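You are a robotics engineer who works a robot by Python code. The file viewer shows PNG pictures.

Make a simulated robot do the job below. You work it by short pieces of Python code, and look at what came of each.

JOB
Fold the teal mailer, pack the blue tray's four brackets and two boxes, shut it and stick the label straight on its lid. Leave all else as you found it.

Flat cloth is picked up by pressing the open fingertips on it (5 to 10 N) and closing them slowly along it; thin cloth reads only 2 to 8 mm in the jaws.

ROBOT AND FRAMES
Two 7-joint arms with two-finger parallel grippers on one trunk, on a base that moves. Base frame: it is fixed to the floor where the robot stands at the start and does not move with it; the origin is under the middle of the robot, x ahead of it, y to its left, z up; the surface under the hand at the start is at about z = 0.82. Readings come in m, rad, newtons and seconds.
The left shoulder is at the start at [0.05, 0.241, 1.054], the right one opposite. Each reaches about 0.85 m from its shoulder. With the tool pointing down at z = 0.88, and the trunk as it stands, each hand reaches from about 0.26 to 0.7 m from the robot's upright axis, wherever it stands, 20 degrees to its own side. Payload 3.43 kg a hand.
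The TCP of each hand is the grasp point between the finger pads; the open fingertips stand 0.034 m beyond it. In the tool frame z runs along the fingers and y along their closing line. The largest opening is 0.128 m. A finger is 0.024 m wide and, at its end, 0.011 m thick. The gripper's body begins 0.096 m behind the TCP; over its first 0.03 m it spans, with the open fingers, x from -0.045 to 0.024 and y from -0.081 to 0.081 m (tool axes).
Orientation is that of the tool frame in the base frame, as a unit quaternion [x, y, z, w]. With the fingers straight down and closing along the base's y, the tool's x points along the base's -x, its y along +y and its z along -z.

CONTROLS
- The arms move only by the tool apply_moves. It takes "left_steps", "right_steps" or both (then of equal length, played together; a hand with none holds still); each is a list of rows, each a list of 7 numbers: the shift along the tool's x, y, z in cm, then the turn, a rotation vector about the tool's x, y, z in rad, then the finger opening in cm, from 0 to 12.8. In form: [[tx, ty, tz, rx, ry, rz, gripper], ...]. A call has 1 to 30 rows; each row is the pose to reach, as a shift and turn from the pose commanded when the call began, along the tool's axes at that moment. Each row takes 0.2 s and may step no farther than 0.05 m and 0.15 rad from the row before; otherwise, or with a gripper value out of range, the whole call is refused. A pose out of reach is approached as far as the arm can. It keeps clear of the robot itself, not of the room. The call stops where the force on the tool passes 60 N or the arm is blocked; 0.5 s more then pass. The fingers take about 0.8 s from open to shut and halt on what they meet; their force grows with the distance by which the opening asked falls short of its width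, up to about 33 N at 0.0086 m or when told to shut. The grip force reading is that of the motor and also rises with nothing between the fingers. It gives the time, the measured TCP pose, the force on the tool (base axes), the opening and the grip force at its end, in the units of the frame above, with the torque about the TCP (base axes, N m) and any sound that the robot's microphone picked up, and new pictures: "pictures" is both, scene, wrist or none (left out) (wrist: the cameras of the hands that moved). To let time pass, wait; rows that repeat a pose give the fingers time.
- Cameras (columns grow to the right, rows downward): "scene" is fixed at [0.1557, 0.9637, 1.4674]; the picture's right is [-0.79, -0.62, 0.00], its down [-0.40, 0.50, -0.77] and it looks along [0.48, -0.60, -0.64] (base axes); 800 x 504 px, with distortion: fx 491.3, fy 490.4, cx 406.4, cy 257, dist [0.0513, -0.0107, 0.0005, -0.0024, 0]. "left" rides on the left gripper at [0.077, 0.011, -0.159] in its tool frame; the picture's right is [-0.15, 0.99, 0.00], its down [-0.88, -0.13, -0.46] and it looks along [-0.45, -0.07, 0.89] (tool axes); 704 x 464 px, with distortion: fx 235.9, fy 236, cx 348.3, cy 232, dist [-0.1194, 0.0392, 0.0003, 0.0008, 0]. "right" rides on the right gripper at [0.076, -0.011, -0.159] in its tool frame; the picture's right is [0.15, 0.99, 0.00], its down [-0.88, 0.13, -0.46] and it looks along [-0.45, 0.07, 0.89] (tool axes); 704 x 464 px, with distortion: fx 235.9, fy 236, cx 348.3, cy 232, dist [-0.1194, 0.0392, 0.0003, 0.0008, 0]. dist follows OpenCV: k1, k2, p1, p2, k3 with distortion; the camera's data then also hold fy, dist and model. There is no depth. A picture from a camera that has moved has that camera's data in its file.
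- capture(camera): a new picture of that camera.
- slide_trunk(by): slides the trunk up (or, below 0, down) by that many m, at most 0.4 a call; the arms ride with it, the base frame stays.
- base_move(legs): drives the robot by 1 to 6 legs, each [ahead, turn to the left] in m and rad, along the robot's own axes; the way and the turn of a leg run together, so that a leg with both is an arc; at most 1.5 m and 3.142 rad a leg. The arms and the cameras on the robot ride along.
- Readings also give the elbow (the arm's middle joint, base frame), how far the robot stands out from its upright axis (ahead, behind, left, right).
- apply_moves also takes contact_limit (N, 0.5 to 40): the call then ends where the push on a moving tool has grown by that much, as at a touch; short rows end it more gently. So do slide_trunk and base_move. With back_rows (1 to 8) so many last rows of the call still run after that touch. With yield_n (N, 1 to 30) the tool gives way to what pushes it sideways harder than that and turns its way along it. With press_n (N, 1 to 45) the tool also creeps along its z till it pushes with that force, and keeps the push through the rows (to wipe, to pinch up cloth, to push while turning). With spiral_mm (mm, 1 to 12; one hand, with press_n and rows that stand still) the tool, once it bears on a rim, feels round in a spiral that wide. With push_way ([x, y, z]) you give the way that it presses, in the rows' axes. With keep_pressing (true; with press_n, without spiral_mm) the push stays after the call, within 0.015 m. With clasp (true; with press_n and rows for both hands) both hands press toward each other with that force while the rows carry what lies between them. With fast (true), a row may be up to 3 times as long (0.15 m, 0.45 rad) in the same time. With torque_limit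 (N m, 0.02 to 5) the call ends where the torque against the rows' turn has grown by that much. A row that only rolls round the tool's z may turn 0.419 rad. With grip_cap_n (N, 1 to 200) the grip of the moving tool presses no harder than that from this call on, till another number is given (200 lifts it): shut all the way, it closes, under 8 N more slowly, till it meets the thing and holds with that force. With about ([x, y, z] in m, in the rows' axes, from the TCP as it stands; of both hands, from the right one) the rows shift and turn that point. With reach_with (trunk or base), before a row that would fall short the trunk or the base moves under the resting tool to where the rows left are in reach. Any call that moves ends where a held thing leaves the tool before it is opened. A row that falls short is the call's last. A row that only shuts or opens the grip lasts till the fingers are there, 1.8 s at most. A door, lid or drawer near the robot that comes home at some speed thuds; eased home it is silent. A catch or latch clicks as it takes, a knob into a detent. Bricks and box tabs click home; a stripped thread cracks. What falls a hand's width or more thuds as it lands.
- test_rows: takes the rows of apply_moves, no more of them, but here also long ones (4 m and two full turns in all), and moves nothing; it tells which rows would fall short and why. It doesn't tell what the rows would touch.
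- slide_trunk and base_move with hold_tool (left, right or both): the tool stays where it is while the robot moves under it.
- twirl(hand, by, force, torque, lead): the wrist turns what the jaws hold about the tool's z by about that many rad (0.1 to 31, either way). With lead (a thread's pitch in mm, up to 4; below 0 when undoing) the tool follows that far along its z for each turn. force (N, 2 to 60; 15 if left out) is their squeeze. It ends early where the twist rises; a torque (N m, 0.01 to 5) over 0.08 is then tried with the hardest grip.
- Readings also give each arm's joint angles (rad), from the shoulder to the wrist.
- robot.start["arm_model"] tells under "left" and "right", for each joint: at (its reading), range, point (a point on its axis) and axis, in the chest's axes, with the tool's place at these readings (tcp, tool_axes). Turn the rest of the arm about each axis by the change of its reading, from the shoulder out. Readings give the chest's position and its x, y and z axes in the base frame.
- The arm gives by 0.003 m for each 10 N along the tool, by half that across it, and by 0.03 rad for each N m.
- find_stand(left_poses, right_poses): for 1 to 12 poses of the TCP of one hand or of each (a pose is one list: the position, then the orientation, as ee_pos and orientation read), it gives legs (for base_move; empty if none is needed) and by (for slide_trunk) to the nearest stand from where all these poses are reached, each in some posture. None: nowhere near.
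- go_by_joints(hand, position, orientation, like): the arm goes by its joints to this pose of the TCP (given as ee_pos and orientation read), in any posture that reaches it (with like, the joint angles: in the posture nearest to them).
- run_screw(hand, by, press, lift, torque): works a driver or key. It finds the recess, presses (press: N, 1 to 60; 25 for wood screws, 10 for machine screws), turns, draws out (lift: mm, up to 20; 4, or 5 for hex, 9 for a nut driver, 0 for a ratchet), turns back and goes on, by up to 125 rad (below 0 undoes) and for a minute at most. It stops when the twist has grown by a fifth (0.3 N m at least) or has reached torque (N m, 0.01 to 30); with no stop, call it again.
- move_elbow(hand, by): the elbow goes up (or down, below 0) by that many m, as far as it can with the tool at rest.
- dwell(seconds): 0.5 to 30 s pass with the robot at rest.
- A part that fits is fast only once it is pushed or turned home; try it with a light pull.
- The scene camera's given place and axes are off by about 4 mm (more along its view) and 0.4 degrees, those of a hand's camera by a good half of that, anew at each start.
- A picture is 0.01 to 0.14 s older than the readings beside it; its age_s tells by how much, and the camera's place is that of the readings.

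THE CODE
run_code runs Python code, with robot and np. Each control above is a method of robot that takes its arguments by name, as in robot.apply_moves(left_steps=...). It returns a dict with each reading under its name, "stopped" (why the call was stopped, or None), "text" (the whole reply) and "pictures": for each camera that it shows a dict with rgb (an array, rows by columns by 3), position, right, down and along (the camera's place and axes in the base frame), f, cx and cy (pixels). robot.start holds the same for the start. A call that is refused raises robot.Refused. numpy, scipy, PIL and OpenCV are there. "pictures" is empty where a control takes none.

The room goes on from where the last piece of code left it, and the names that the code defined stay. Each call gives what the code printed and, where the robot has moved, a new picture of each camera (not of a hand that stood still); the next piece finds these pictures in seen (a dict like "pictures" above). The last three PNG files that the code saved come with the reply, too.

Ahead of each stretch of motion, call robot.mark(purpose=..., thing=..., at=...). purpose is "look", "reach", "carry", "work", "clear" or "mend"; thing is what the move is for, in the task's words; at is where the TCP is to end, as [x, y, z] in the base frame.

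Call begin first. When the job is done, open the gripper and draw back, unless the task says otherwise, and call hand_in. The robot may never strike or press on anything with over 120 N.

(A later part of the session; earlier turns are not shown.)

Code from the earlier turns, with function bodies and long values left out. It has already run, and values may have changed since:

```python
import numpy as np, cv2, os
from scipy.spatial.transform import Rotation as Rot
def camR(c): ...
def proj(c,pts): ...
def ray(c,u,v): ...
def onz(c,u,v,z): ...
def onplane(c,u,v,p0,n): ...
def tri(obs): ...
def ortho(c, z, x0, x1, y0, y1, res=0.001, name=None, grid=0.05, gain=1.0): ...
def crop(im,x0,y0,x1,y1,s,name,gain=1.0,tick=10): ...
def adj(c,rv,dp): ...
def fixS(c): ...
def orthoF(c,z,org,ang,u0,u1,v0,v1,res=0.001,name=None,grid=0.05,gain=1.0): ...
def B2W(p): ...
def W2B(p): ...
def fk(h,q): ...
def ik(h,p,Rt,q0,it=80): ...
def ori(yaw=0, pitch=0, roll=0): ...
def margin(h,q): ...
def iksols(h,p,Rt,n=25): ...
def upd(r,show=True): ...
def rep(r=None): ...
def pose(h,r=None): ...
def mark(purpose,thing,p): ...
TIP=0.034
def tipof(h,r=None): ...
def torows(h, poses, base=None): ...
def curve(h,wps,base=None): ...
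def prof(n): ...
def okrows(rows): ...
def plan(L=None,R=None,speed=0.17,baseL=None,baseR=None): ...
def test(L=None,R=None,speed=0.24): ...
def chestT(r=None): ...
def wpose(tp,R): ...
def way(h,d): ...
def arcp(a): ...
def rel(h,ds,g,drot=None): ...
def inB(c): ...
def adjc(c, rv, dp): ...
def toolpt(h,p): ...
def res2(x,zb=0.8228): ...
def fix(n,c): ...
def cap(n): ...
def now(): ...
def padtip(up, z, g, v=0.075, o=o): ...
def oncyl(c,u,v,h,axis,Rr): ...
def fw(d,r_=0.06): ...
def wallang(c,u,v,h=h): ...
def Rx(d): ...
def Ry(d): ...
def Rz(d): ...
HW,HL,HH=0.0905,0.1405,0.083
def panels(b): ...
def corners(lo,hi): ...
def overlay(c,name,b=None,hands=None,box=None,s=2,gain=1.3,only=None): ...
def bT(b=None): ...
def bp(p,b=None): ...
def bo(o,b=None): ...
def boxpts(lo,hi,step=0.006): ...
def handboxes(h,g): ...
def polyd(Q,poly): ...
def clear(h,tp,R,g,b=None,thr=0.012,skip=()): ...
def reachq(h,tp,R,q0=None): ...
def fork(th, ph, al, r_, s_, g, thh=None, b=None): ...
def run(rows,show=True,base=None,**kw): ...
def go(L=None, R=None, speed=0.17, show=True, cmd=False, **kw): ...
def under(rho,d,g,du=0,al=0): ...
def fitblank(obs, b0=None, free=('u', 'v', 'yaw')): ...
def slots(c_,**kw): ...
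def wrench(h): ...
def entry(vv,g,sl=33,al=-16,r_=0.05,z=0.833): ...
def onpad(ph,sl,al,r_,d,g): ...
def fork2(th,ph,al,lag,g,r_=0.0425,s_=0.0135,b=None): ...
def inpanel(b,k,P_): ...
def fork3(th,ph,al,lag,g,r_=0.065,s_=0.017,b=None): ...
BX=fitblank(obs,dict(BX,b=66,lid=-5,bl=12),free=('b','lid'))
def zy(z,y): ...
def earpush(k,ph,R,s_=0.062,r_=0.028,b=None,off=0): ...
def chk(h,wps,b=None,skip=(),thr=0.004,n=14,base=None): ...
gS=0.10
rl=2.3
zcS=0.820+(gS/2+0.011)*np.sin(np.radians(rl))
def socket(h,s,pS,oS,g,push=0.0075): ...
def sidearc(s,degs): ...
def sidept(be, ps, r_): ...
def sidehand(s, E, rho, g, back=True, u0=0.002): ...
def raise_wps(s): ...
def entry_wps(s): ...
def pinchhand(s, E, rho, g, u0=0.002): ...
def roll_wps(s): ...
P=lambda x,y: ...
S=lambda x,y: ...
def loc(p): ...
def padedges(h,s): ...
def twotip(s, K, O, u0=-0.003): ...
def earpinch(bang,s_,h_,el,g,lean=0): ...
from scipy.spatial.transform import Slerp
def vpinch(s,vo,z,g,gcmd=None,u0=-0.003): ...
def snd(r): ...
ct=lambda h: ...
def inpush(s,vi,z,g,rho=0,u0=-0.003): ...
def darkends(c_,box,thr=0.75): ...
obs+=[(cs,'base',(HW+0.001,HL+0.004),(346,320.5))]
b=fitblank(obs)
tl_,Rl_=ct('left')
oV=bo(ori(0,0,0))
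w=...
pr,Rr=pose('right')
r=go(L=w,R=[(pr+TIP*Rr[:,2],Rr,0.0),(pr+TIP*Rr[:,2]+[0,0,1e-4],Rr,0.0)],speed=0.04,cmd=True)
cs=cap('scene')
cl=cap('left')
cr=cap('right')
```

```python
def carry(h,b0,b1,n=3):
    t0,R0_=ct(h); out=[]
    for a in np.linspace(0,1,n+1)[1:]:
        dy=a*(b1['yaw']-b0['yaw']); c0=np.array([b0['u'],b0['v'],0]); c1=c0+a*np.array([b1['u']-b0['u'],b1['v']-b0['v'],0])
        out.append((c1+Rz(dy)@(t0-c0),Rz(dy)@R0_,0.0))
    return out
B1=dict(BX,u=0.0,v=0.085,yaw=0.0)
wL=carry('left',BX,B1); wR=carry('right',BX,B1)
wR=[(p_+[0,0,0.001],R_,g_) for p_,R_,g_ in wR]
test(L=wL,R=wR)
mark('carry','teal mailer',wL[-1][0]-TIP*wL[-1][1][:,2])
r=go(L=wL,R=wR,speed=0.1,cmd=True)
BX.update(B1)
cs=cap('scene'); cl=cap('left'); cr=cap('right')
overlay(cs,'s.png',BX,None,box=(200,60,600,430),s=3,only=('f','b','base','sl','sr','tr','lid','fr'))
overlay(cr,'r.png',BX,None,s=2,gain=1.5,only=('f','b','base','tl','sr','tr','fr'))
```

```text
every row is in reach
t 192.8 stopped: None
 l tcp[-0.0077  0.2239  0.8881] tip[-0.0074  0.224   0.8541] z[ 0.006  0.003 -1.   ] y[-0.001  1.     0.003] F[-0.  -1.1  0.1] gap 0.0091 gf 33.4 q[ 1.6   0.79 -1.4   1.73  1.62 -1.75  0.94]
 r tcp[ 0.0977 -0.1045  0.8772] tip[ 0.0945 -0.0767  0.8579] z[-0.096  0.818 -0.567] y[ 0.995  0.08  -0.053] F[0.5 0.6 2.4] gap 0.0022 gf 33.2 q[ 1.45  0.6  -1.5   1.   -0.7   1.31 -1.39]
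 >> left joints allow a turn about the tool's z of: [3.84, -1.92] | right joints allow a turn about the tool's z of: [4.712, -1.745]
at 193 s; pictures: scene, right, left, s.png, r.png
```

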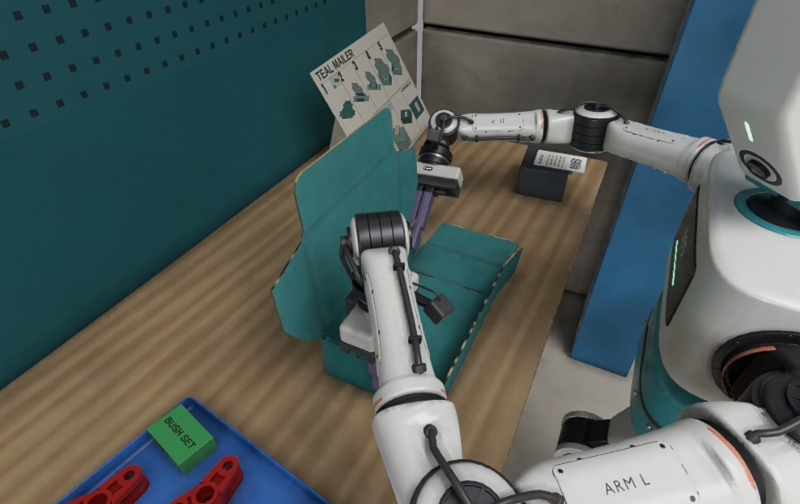

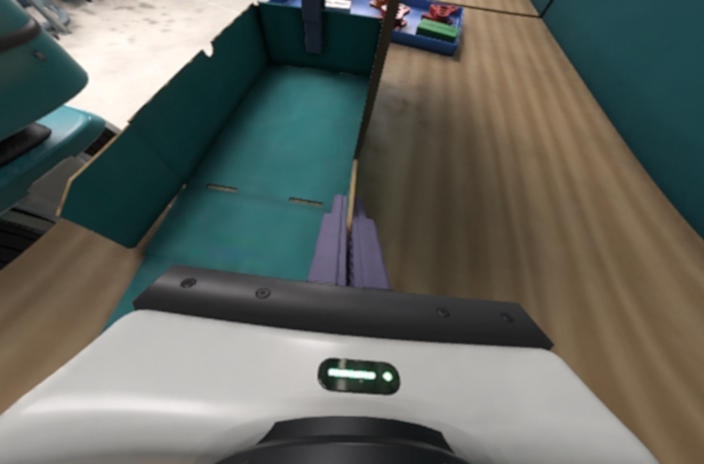

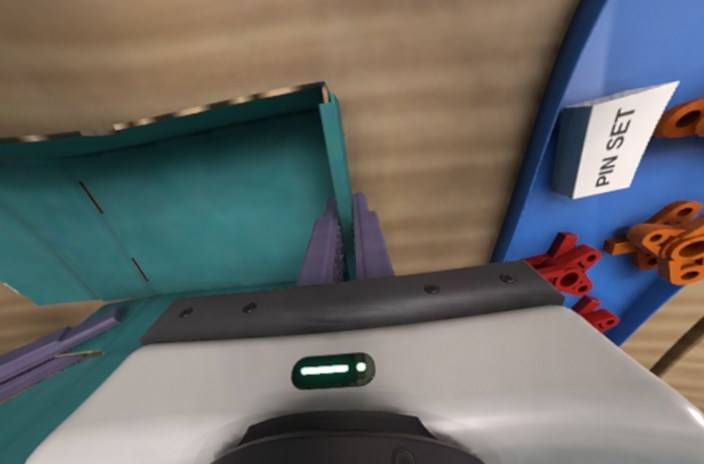

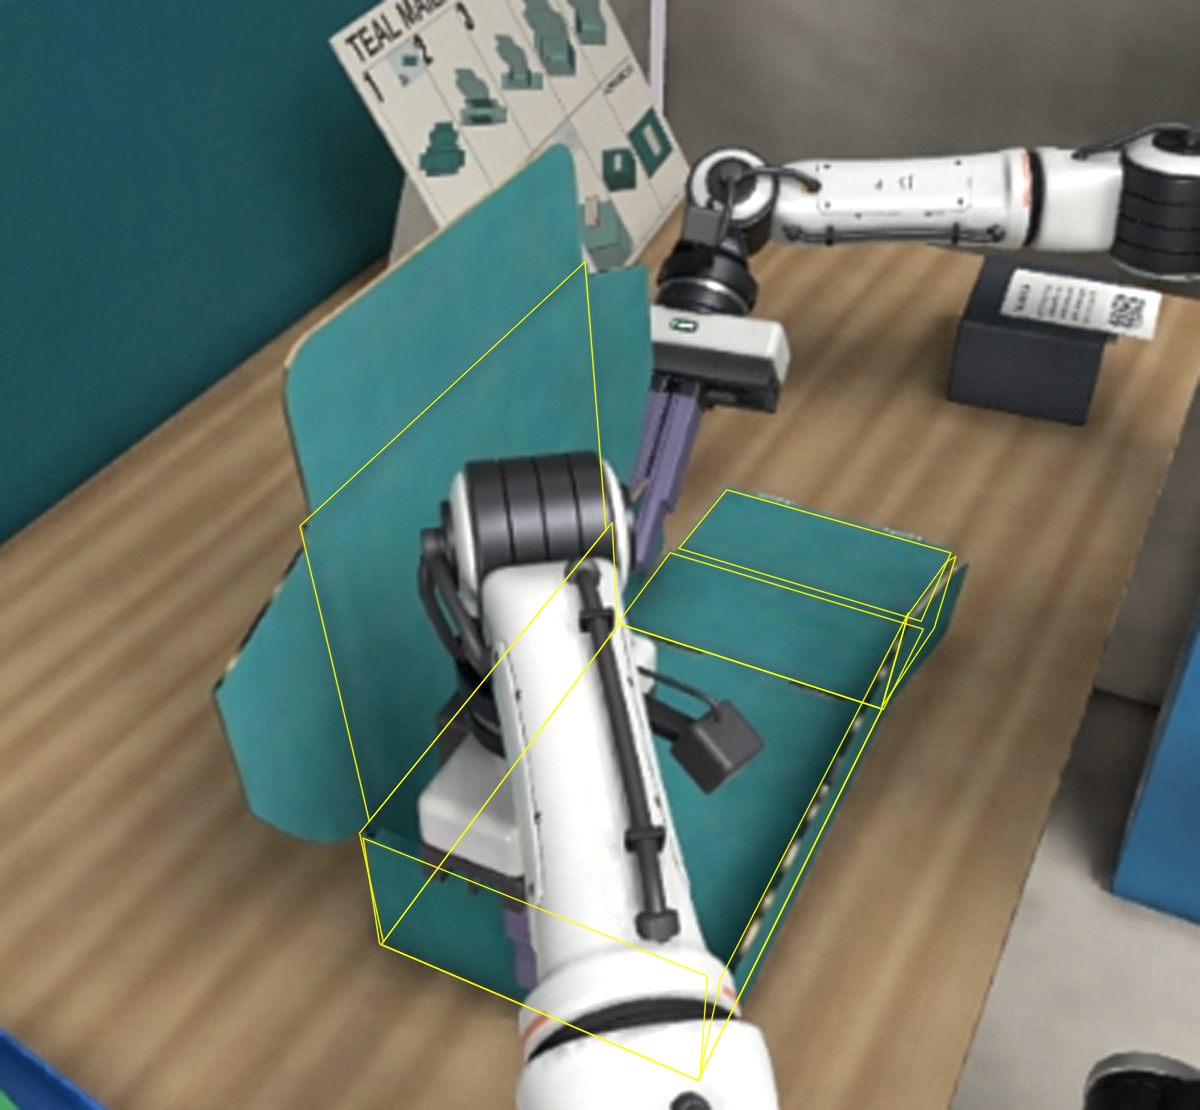

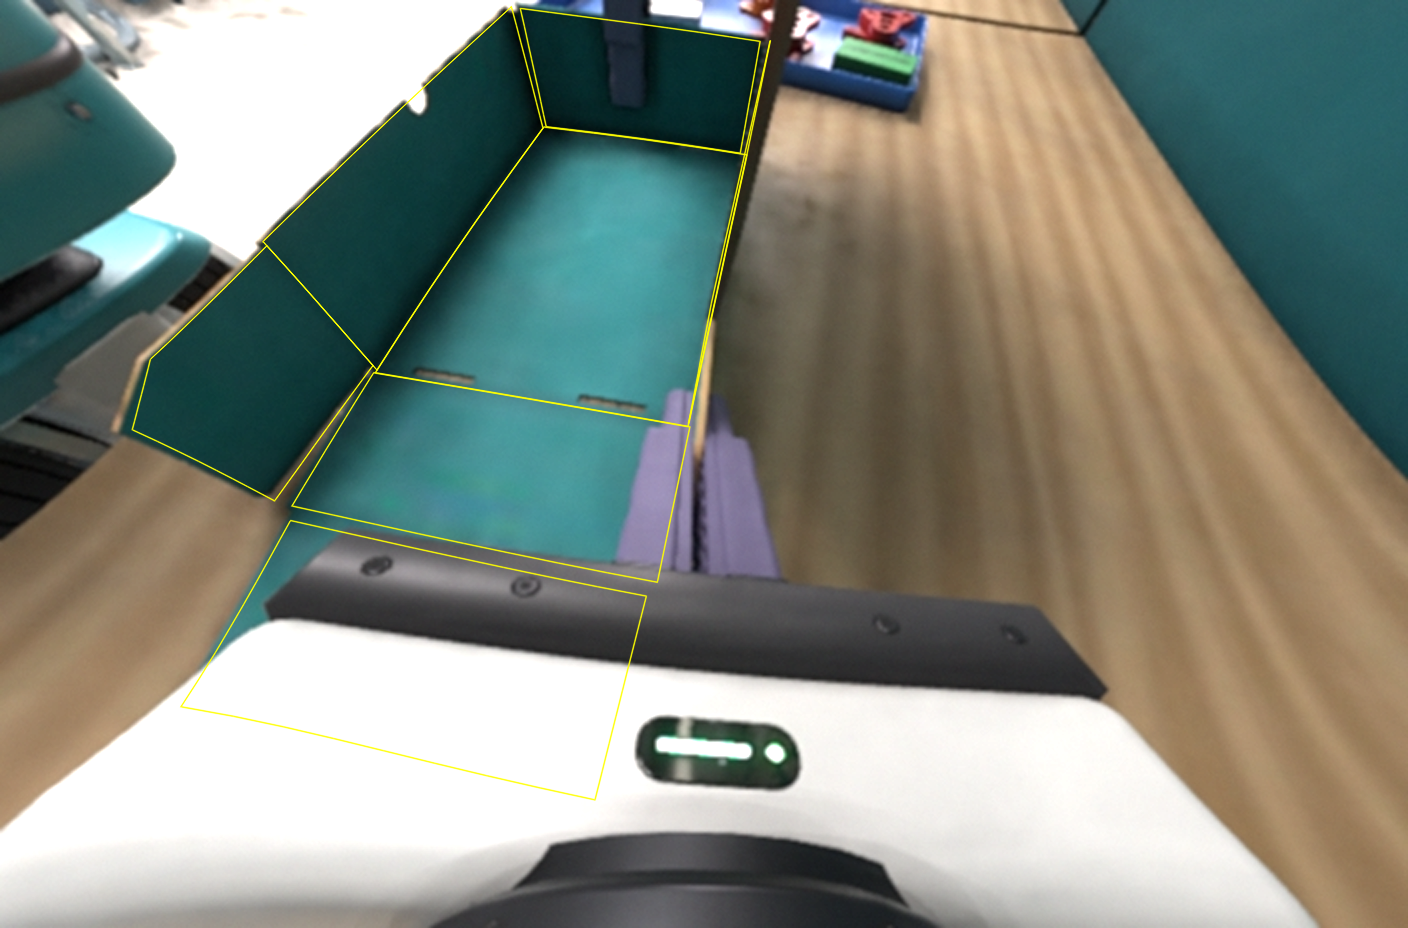

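```python
L5=cl; S5=cs
BX.update(b=86,f=85.5,fr=-9,br=0)
def earpad(k,ph,R,g,side,s_=0.058,r_=0.042,off=0):
    b=dict(BX); b[k]=ph; Rp,t,poly=panels(b)[k]
    sg=np.sign(poly[2][1]); P_=t+Rp@[s_,sg*r_,-0.003]; mo=-Rp[:,2]
    hh=0.012*abs(mo@R[:,0])+0.0055*abs(mo@R[:,1])
    return (P_+mo*(hh+off)-side*R[:,1]*(g/2+0.0055),R,g)
oB=bo(zy([0.0,0.80,-0.60],[1,0,0]))
t0,R0_=ct('right')
wB=[(t0+[0,0,0.001]-0.008*R0_[:,2],R0_,0.02),(earpad('br',0,oB,0.046,1,r_=0.05,off=0.012)[0],oB,0.046)]+[earpad('br',ph,oB,g_,1,r_=r__) for ph,g_,r__ in ((15,0.046,0.048),(40,0.046,0.046),(70,0.044,0.043),(100,0.036,0.04),(125,0.025,0.04),(148,0.02,0.04))]
for (p_,R_,g_),ph in zip(wB[1:],(0,15,40,70,100,125,148)):
    print(ph,np.round(p_,3),clear('right',p_,R_,g_,dict(BX,br=ph),0.008),round(reachq('right',p_,R_)[1],4))
oR=bo(zy([0.14,0.76,-0.64],[1,0,0]))
pe=wB[-1][0]
wT=[(pe-0.05*oB[:,2]+[-0.005,0,0.012],oB,0.005),(bp([-0.03,-0.19,0.93]),oR,0.0),(bp([-0.115,-0.203,0.925]),oR,0.0),(earpush('fr',-9,oR,r_=0.04,off=0.008)[0]+[0,0,0.012],oR,0.0),earpush('fr',0,oR,r_=0.035)]
wF=[earpush('fr',ph,oR,r_=0.032) for ph in (25,50,75,100,125,148)]
for (p_,R_,g_),ph in zip(wF,(25,50,75,100,125,148)):
    print(ph,np.round(p_,3),clear('right',p_,R_,g_,dict(BX,br=70,fr=ph),0.008),round(reachq('right',p_,R_)[1],4))
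chk('right',wT,dict(BX,br=70),thr=0.008,n=20,base=(pe-TIP*oB[:,2],oB))
test(R=wB+wT+wF)
```

```text
0 [ 0.087 -0.113  0.871] [] 0.0001
15 [ 0.061 -0.114  0.871] [('tip+1', 'br', 0), ('fin+1', 'br', 4)] 0.0
40 [ 0.037 -0.108  0.871] [('tip+1', 'br', 0)] 0.0
70 [ 0.016 -0.086  0.869] [('tip+1', 'br', 0)] 0.0
100 [ 0.011 -0.056  0.867] [('tip+1', 'br', 0)] 0.0
125 [ 0.021 -0.032  0.867] [('tip+1', 'br', 0)] 0.0
148 [ 0.038 -0.012  0.866] [('tip+1', 'br', 0), ('fin+1', 'br', 7), ('rail', 'wr', 0), ('house', 'wr', 4)] 0.0
25 [-0.082 -0.119  0.856] [('tip+1', 'fr', 0), ('fin+1', 'fr', 5)] 0.0
50 [-0.056 -0.107  0.858] [('tip+1', 'fr', 0), ('tip-1', 'fr', 6)] 0.0
75 [-0.036 -0.083  0.859] [('tip+1', 'fr', 0), ('tip-1', 'fr', 2)] 0.0
100 [-0.03  -0.058  0.86 ] [('tip+1', 'fr', 3), ('tip-1', 'fr', 0)] 0.0
125 [-0.033 -0.033  0.86 ] [('tip+1', 'fr', 7), ('tip-1', 'fr', 0)] 0.0
148 [-0.046 -0.012  0.859] [('tip-1', 'fr', 0), ('fin-1', 'fr', 3)] 0.0001
0.05 [ 0.037 -0.023  0.879] ik 0.0 [('fin+1', 'br', 0), ('fin-1', 'br', 2), ('rail', 'wr', 2), ('house', 'wr', 6)]
0.1 [ 0.036 -0.034  0.892] ik 0.0 [('fin+1', 'br', 0), ('fin-1', 'br', 4), ('rail', 'wr', 4)]
0.15 [ 0.035 -0.044  0.902] ik 0.0 [('tip+1', 'br', 3), ('fin+1', 'br', 3), ('tip-1', 'br', 7), ('fin-1', 'br', 7)]
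0.2 [ 0.032 -0.054  0.909] ik 0.0002 [('tip+1', 'br', 4), ('tip-1', 'br', 8)]
0.25 [ 0.026 -0.065  0.915] ik 0.0 [('tip+1', 'br', 3)]
0.85 [-0.123 -0.115  0.897] ik 0.0 [('tip+1', 'fr', 3)]
0.9 [-0.125 -0.113  0.879] ik 0.0 [('tip+1', 'fr', 6), ('fin+1', 'fr', 2)]
0.95 [-0.122 -0.114  0.866] ik 0.0 [('tip+1', 'fr', 4), ('fin+1', 'fr', 0)]
1.0 [-0.108 -0.118  0.857] ik 0.0 [('tip+1', 'fr', 0), ('fin+1', 'fr', 1), ('tip-1', 'fr', 1), ('fin-1', 'fr', 1)]
every row is in reach
at 193 s; pictures: scene
```

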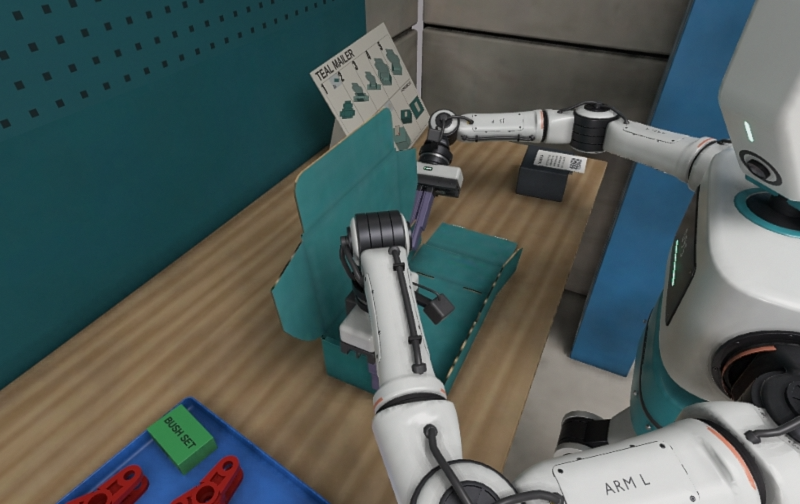

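```python
oBz=lambda a:bo(zy([a,0.78,-0.60],[1,0,0]))
wB=[(t0+[0,0,0.001]-0.008*R0_[:,2],R0_,0.02),(earpad('br',0,oBz(-0.03),0.046,1,r_=0.05,off=0.012)[0],oBz(-0.03),0.046)]+[earpad('br',ph,oBz(a),g_,1,r_=r__) for ph,g_,r__,a in ((15,0.046,0.048,0),(40,0.046,0.046,0.05),(70,0.044,0.043,0.12),(100,0.036,0.04,0.19),(125,0.025,0.04,0.25),(148,0.02,0.04,0.3))]
for (p_,R_,g_),ph in zip(wB[1:],(0,15,40,70,100,125,148)):
    print(ph,np.round(p_,3),clear('right',p_,R_,g_,dict(BX,br=ph),0.008))
tl_,Rl_=ct('left'); piv=bp([-0.007,0.1435,0.8215])
Rr_=Rx(1.3); wL=[(piv+Rr_@(tl_-piv)+[0,0,-0.005],Rr_@Rl_,0.0)]
print(wL[0][0],tl_,wL[0][1][:,2])
mark('work','back right ear of the mailer',wB[-1][0]-TIP*wB[-1][1][:,2])
r=go(L=wL,R=wB[:2],speed=0.07,cmd=True,show=False)
r=go(R=wB[2:],speed=0.1,cmd=True)
cs=cap('scene'); cl=cap('left'); cr=cap('right')
overlay(cl,'l.png',dict(BX,br=148),None,box=(0,80,400,400),s=3,gain=1.5,only=('br','base','b'))
```

```text
0 [ 0.087 -0.114  0.872] []
15 [ 0.061 -0.114  0.871] [('tip+1', 'br', 0), ('fin+1', 'br', 4)]
40 [ 0.038 -0.107  0.87 ] [('tip+1', 'br', 0)]
70 [ 0.016 -0.084  0.867] [('tip+1', 'br', 0)]
100 [ 0.011 -0.052  0.864] [('tip+1', 'br', 0)]
125 [ 0.022 -0.028  0.864] [('tip+1', 'br', 0)]
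148 [ 0.039 -0.008  0.863] [('tip+1', 'br', 0)]
[-0.006   0.2228  0.8479] [-0.006   0.2235  0.853 ] [ 0.      0.0227 -0.9997]
t 196.6 stopped: None
 l tcp[-0.0084  0.2235  0.8864] tip[-0.0082  0.2239  0.8524] z[ 0.005  0.011 -1.   ] y[0.003 1.    0.011] F[-0.9  2.1  7.1] gap 0.0092 gf 33.4 q[ 1.59  0.78 -1.41  1.73  1.6  -1.75  0.94]
 r tcp[ 0.0293 -0.0341  0.8817] tip[ 0.0391 -0.0083  0.8619] z[ 0.288  0.759 -0.584] y[ 0.958 -0.229  0.174] F[-1.2 -0.4 -0.3] gap 0.0208 gf 0.1 q[ 1.58  0.85 -1.72  1.88 -1.31  0.51 -0.58]
 >> right joints allow a turn about the tool's z of: [5.236, -2.443]
at 197 s; pictures: scene, right, l.png
```

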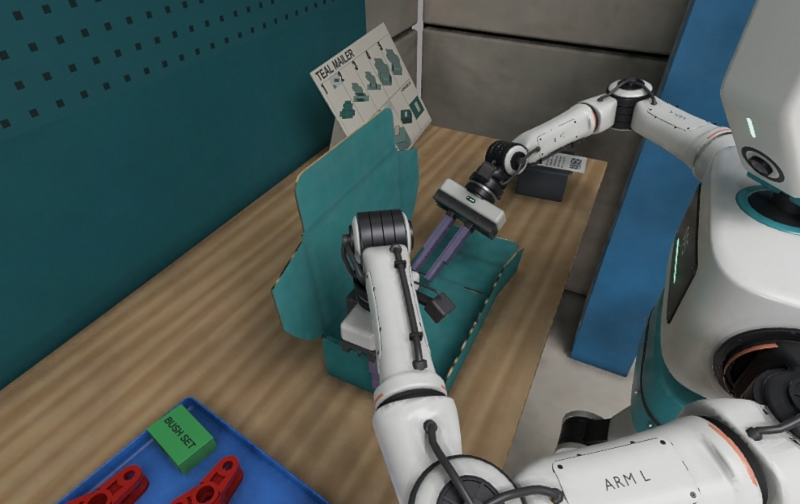

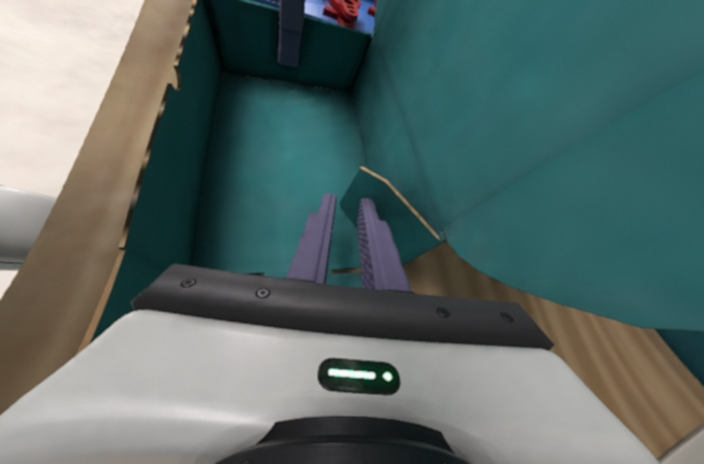

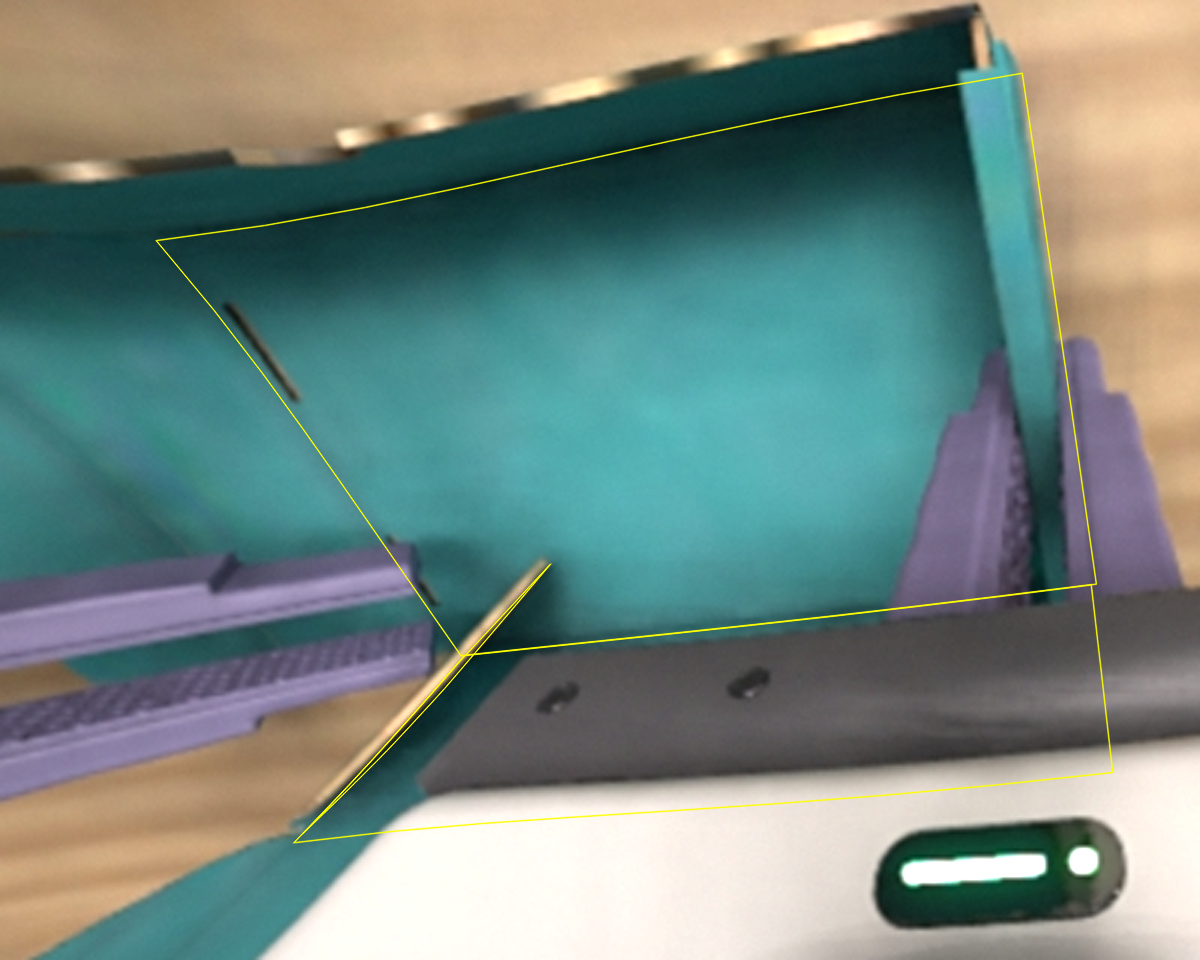

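```python
w2=[earpad('br',ph,oBz(a),0.02,1,r_=0.04) for ph,a in ((158,0.37),(168,0.45))]
for (p_,R_,g_),ph in zip(w2,(158,168)):
    print(ph,np.round(p_,3),clear('right',p_,R_,g_,dict(BX,br=ph),0.01))
mark('work','back right ear of the mailer',w2[-1][0]-TIP*w2[-1][1][:,2])
r=go(R=w2,speed=0.06,cmd=True,contact_limit=3.5)
cs=cap('scene'); cl=cap('left'); cr=cap('right')
overlay(cl,'l.png',dict(BX,br=168),None,box=(0,80,400,400),s=3,gain=1.5,only=('br','base','b'))
```

```text
158 [ 0.049 -0.001  0.862] [('tip+1', 'br', 0)]
168 [0.059 0.005 0.86 ] [('tip+1', 'br', 0)]
t 198.4 stopped: None
 l tcp[-0.0084  0.2235  0.8864] tip[-0.0082  0.2239  0.8524] z[ 0.005  0.011 -1.   ] y[0.003 1.    0.011] F[-0.5  2.4  7.6] gap 0.0092 gf 32.9 q[ 1.59  0.78 -1.41  1.73  1.6  -1.75  0.94]
 r tcp[ 0.0436 -0.0184  0.8784] tip[0.0578 0.006  0.8595] z[ 0.417  0.718 -0.557] y[ 0.909 -0.332  0.253] F[-0.6 -0.2  0.5] gap 0.0208 gf 0.1 q[ 1.63  0.79 -1.82  1.92 -1.78  0.39 -0.09]
 >> right joints allow a turn about the tool's z of: [3.316, -4.189]
at 198 s; pictures: scene, right, l.png
```

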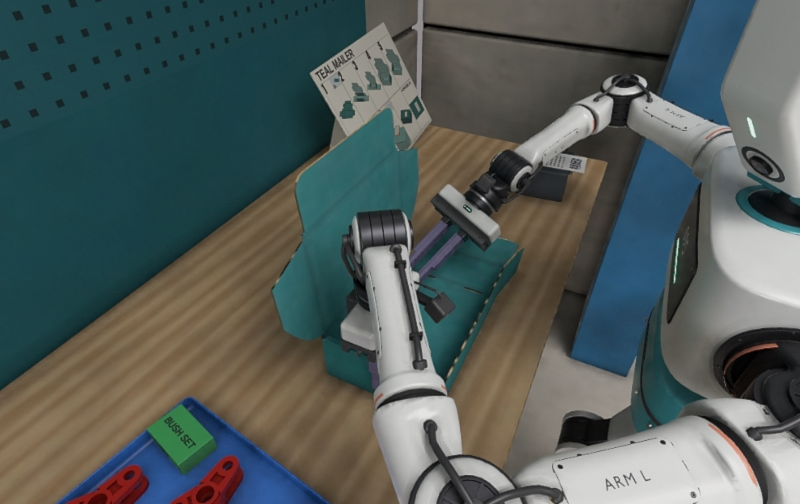

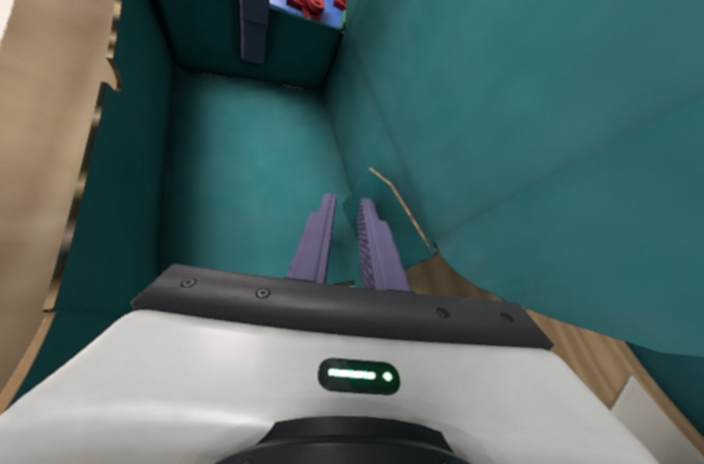

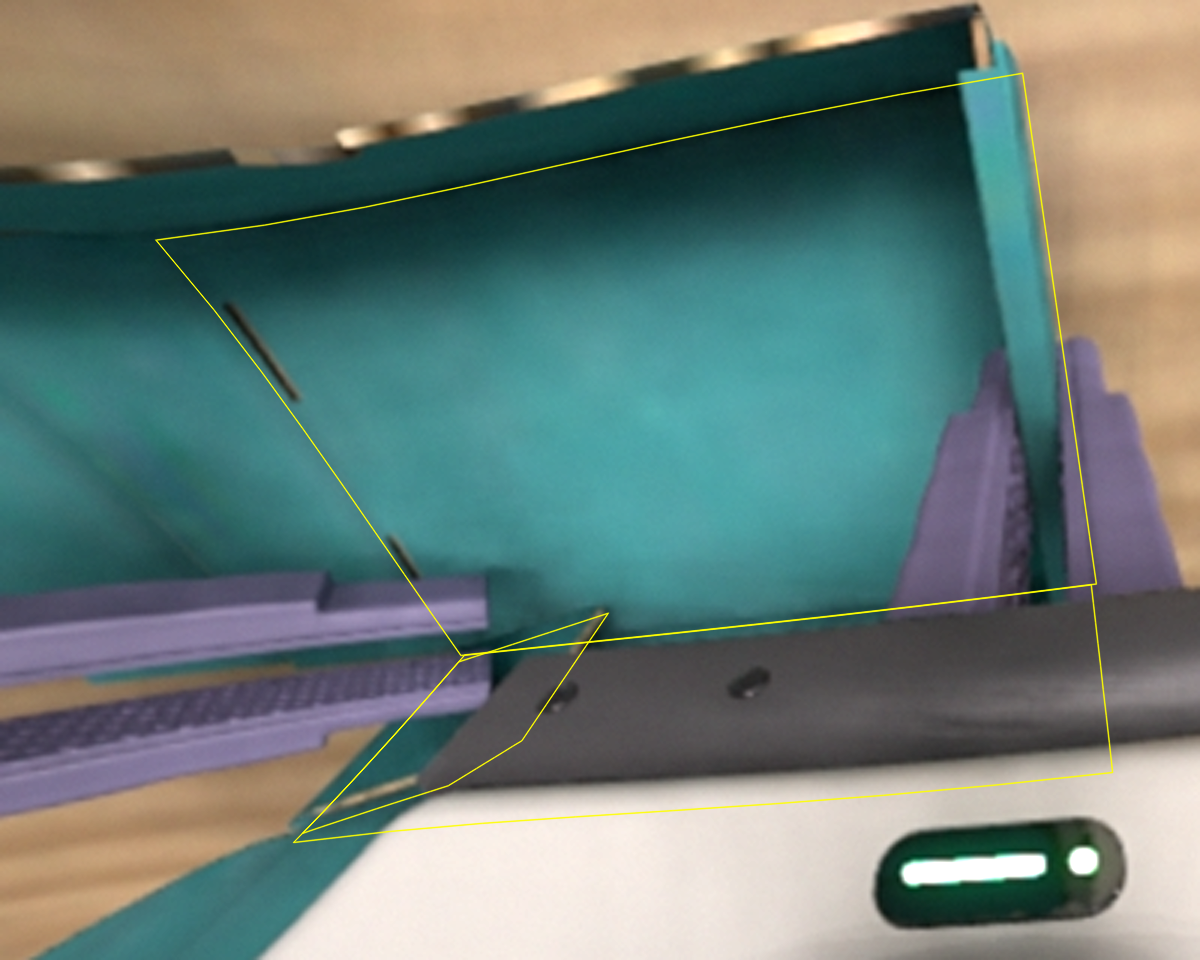

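```python
BX.update(br=82)
oRz=lambda a,e=0.63:bo(zy([a,0.76,-e],[1,0,0]))
wT=[(np.array([0.04,-0.018,0.882]),oBz(0.38),0.01),(np.array([0.012,-0.055,0.921]),oBz(0.3),0.0),(np.array([-0.06,-0.105,0.93]),oRz(0.26),0.0),(np.array([-0.122,-0.117,0.918]),oRz(0.26),0.0),(earpush('fr',-9,oRz(0.26),r_=0.04,off=0.007)[0]+[0,0,0.008],oRz(0.26),0.0),earpush('fr',5,oRz(0.24),r_=0.035)]
PH=((28,0.18),(52,0.12),(76,0.05),(100,-0.02),(124,-0.1),(147,-0.2),(168,-0.33))
wF=[earpush('fr',ph,oRz(a),r_=0.034) for ph,a in PH]
for (p_,R_,g_),(ph,a) in zip(wF,PH):
    print(ph,np.round(p_,3),clear('right',p_,R_,g_,dict(BX,fr=ph),0.008),round(reachq('right',p_,R_)[1],4))
chk('right',wT,dict(BX,br=100),thr=0.006,n=20)
test(R=wT+wF)
```

```text
28 [-0.078 -0.118  0.858] [('tip+1', 'fr', 0), ('fin+1', 'fr', 7)] 0.0
52 [-0.054 -0.106  0.86 ] [('tip+1', 'fr', 0), ('tip-1', 'fr', 6)] 0.0001
76 [-0.036 -0.083  0.861] [('tip+1', 'fr', 0), ('tip-1', 'fr', 2)] 0.0
100 [-0.03  -0.057  0.862] [('tip+1', 'fr', 2), ('tip-1', 'fr', 0)] 0.0
124 [-0.034 -0.033  0.862] [('tip+1', 'fr', 5), ('tip-1', 'fr', 0)] 0.0
147 [-0.047 -0.011  0.861] [('tip-1', 'fr', 0)] 0.0
168 [-0.067  0.002  0.859] [('tip-1', 'fr', 0)] 0.0001
0.05 [ 0.05  -0.005  0.869] ik 0.0 [('fin+1', 'br', 0), ('fin-1', 'br', 0)]
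0.1 [ 0.042 -0.015  0.879] ik 0.0 [('tip+1', 'br', 1), ('fin+1', 'br', 0), ('tip-1', 'br', 4), ('fin-1', 'br', 0)]
0.15 [ 0.035 -0.025  0.89 ] ik 0.0 [('tip+1', 'br', 0), ('fin+1', 'br', 2), ('tip-1', 'br', 0), ('fin-1', 'br', 1)]
0.2 [ 0.028 -0.035  0.903] ik 0.0 [('tip+1', 'br', 0), ('tip-1', 'br', 0)]
0.85 [-0.124 -0.115  0.894] ik 0.0 [('tip+1', 'fr', 4)]
0.9 [-0.124 -0.114  0.874] ik 0.0 [('tip+1', 'fr', 6), ('fin+1', 'fr', 3)]
0.95 [-0.121 -0.114  0.864] ik 0.0 [('tip+1', 'fr', 3), ('fin+1', 'fr', 0)]
1.0 [-0.103 -0.119  0.857] ik 0.0 [('tip+1', 'fr', 0), ('fin+1', 'fr', 0), ('tip-1', 'fr', 0), ('fin-1', 'fr', 0)]
every row is in reach
at 198 s; pictures: scene
```

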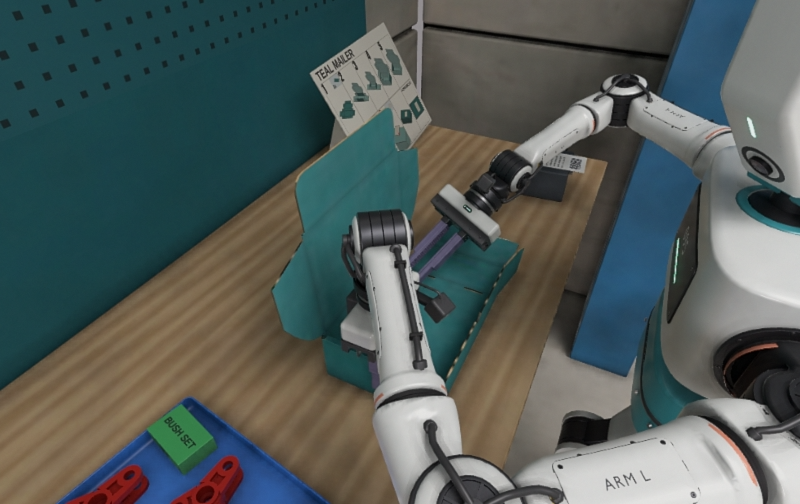

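```python
wT[3]=(np.array([-0.131,-0.117,0.918]),oRz(0.26),0.0); wT[4]=(wT[4][0]+[-0.006,0,0],wT[4][1],0.0)
mark('reach','front right ear of the mailer',wT[4][0]-TIP*wT[4][1][:,2])
r=go(R=wT[:5],speed=0.15,cmd=True)
cl=cap('left'); overlay(cl,'l0.png',dict(BX,br=82),None,box=(0,80,400,400),s=3,gain=1.5,only=('br','base','b'))
if not r['stopped'] and np.linalg.norm(wrench('right')[0])<4:
    mark('work','front right ear of the mailer',wF[-1][0]-TIP*wF[-1][1][:,2])
    r=go(R=wT[5:]+wF,speed=0.11,cmd=True)
cs=cap('scene'); cl=cap('left'); cr=cap('right')
overlay(cl,'l.png',dict(BX,fr=168),None,box=(0,80,400,400),s=3,gain=1.5,only=('br','base','fr'))
```

```text
t 201.8 stopped: None
 l tcp[-0.0084  0.2235  0.8864] tip[-0.0082  0.2239  0.8524] z[ 0.005  0.011 -1.   ] y[0.003 1.    0.011] F[0.5 1.9 7.4] gap 0.0092 gf 32.6 q[ 1.6   0.78 -1.41  1.73  1.61 -1.76  0.94]
 r tcp[-0.1383 -0.1372  0.8894] tip[-0.1296 -0.1119  0.8683] z[ 0.254  0.743 -0.62 ] y[ 0.967 -0.197  0.16 ] F[ 0.1  0.7 -1. ] gap 0.0 gf 25.5 q[ 1.6   1.5  -1.71  2.46 -1.29  0.65 -0.68]
 >> right joints allow a turn about the tool's z of: [3.665, -2.269]
t 205.4 stopped: None
 l tcp[-0.008   0.2231  0.8864] tip[-0.0078  0.2236  0.8524] z[ 0.007  0.013 -1.   ] y[-0.007  1.     0.013] F[0.  0.2 7.1] gap 0.0092 gf 33.1 q[ 1.59  0.78 -1.41  1.73  1.6  -1.75  0.95]
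 r tcp[-0.0566 -0.022   0.8796] tip[-0.0673  0.0029  0.8591] z[-0.315  0.732 -0.604] y[ 0.949  0.242 -0.202] F[1.  0.6 0.7] gap 0.0 gf 25.6 q[ 1.55  0.69 -1.67  1.61 -0.7   1.09 -1.08]
 >> right joints allow a turn about the tool's z of: [4.712, -2.094]
at 205 s; pictures: scene, right, l0.png, l.png
```

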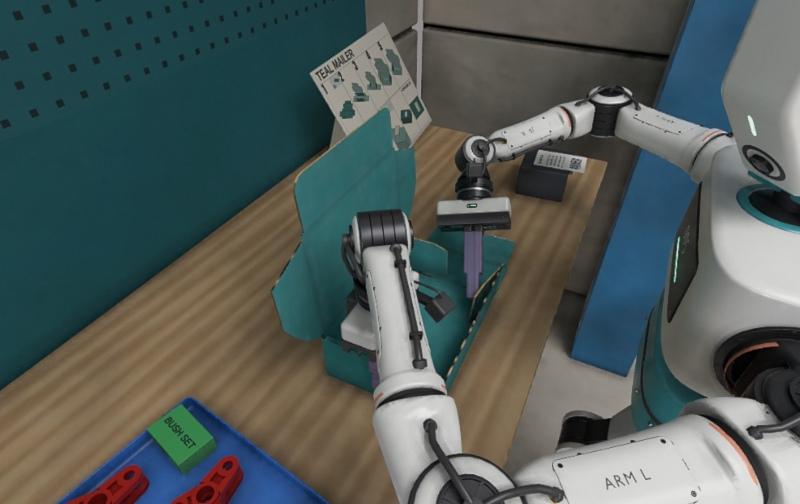

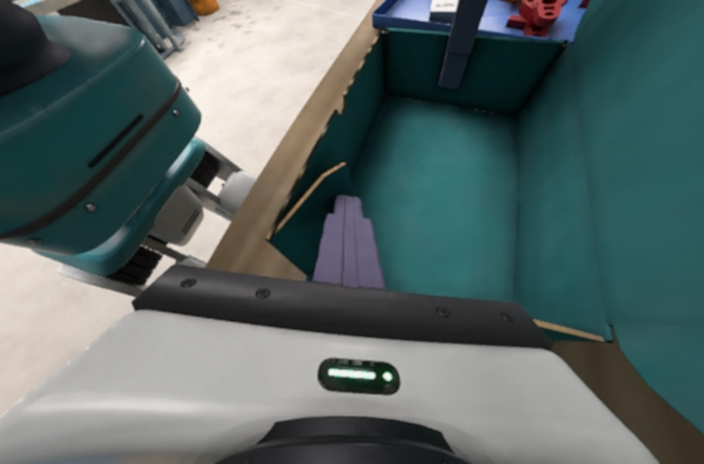

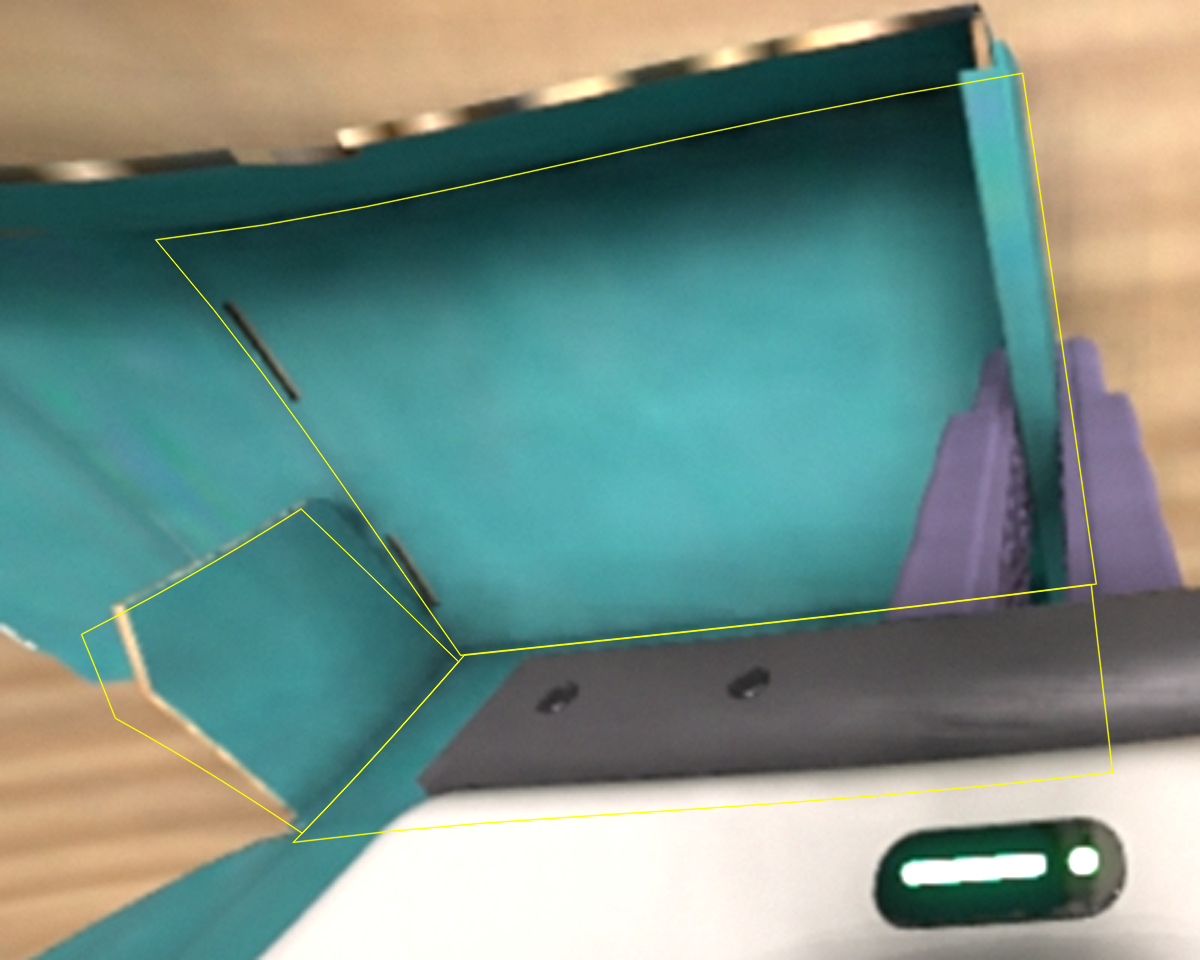

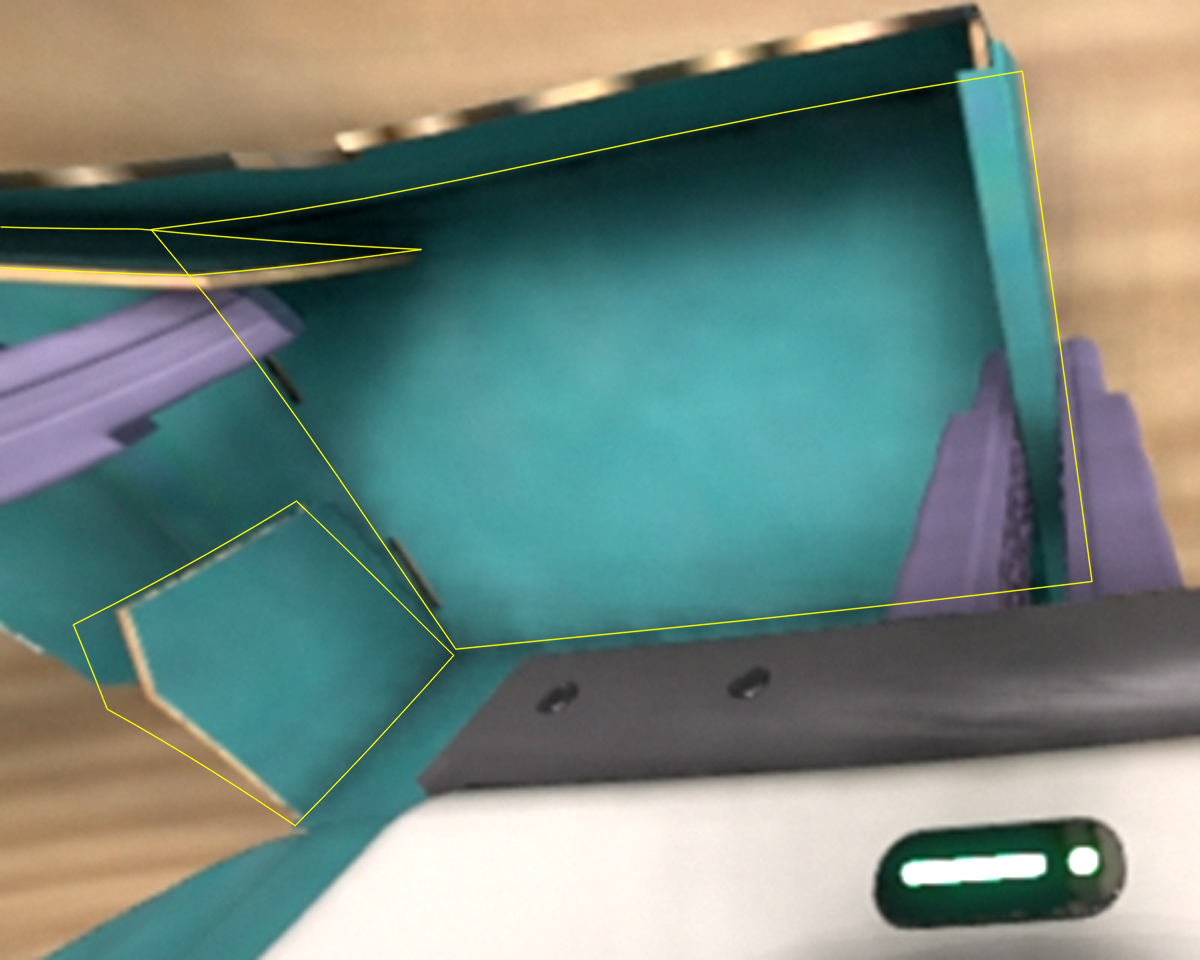

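```python
BX.update(br=90,fr=90)
oS=bo(ori(0,0,rl)); pS=bp([0.002,-(0.3140+0.004-gS/2),zcS])
Rc_=ct('right')[1]; sl_=Slerp([0,1],Rot.from_matrix([Rc_,oS]))
w=[(np.array([-0.05,-0.02,0.884]),Rc_,0.0),(np.array([-0.028,-0.058,0.924]),sl_(0.08).as_matrix(),0.0),(np.array([-0.01,-0.125,0.925]),sl_(0.45).as_matrix(),0.03),(pS+[0,0.004,0.06],sl_(0.85).as_matrix(),0.08),(pS+[0,0,0.025],oS,gS),(pS+[0,0,0.007],oS,gS)]
chk('right',w,dict(BX,fr=110),thr=0.006,n=20); test(R=w)
mark('reach','right side wall of the mailer',pS+[0,0,TIP])
r=go(R=w,speed=0.18,cmd=True)
cs=cap('scene'); cl=cap('left'); cr=cap('right')
overlay(cr,'r.png',BX,['right'],s=2,gain=1.3,only=('base','sr','tr','fr','br'))
```

```text
0.05 [-0.054 -0.014  0.878] ik 0.0 [('tip+1', 'fr', 0), ('fin+1', 'fr', 0), ('tip-1', 'fr', 0), ('fin-1', 'fr', 0)]
0.1 [-0.042 -0.032  0.899] ik 0.0 [('tip+1', 'fr', 0), ('tip-1', 'fr', 0)]
every row is in reach
t 209.6 stopped: None
 l tcp[-0.008   0.2231  0.8864] tip[-0.0078  0.2236  0.8524] z[ 0.007  0.013 -1.   ] y[-0.005  1.     0.013] F[-0.1  1.1  7.7] gap 0.0092 gf 33.2 q[ 1.6   0.78 -1.41  1.73  1.61 -1.75  0.95]
 r tcp[ 0.0001 -0.1849  0.8621] tip[-0.0002 -0.1836  0.8281] z[-0.008  0.037 -0.999] y[-0.001  0.999  0.037] F[0.6 1.5 0.1] gap 0.1031 gf 0.1 q[ 1.76  0.72 -1.71  1.69 -1.4   1.51 -2.18]
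 >> right joints allow a turn about the tool's z of: [5.236, -0.698]
at 210 s; pictures: scene, right, r.png
```

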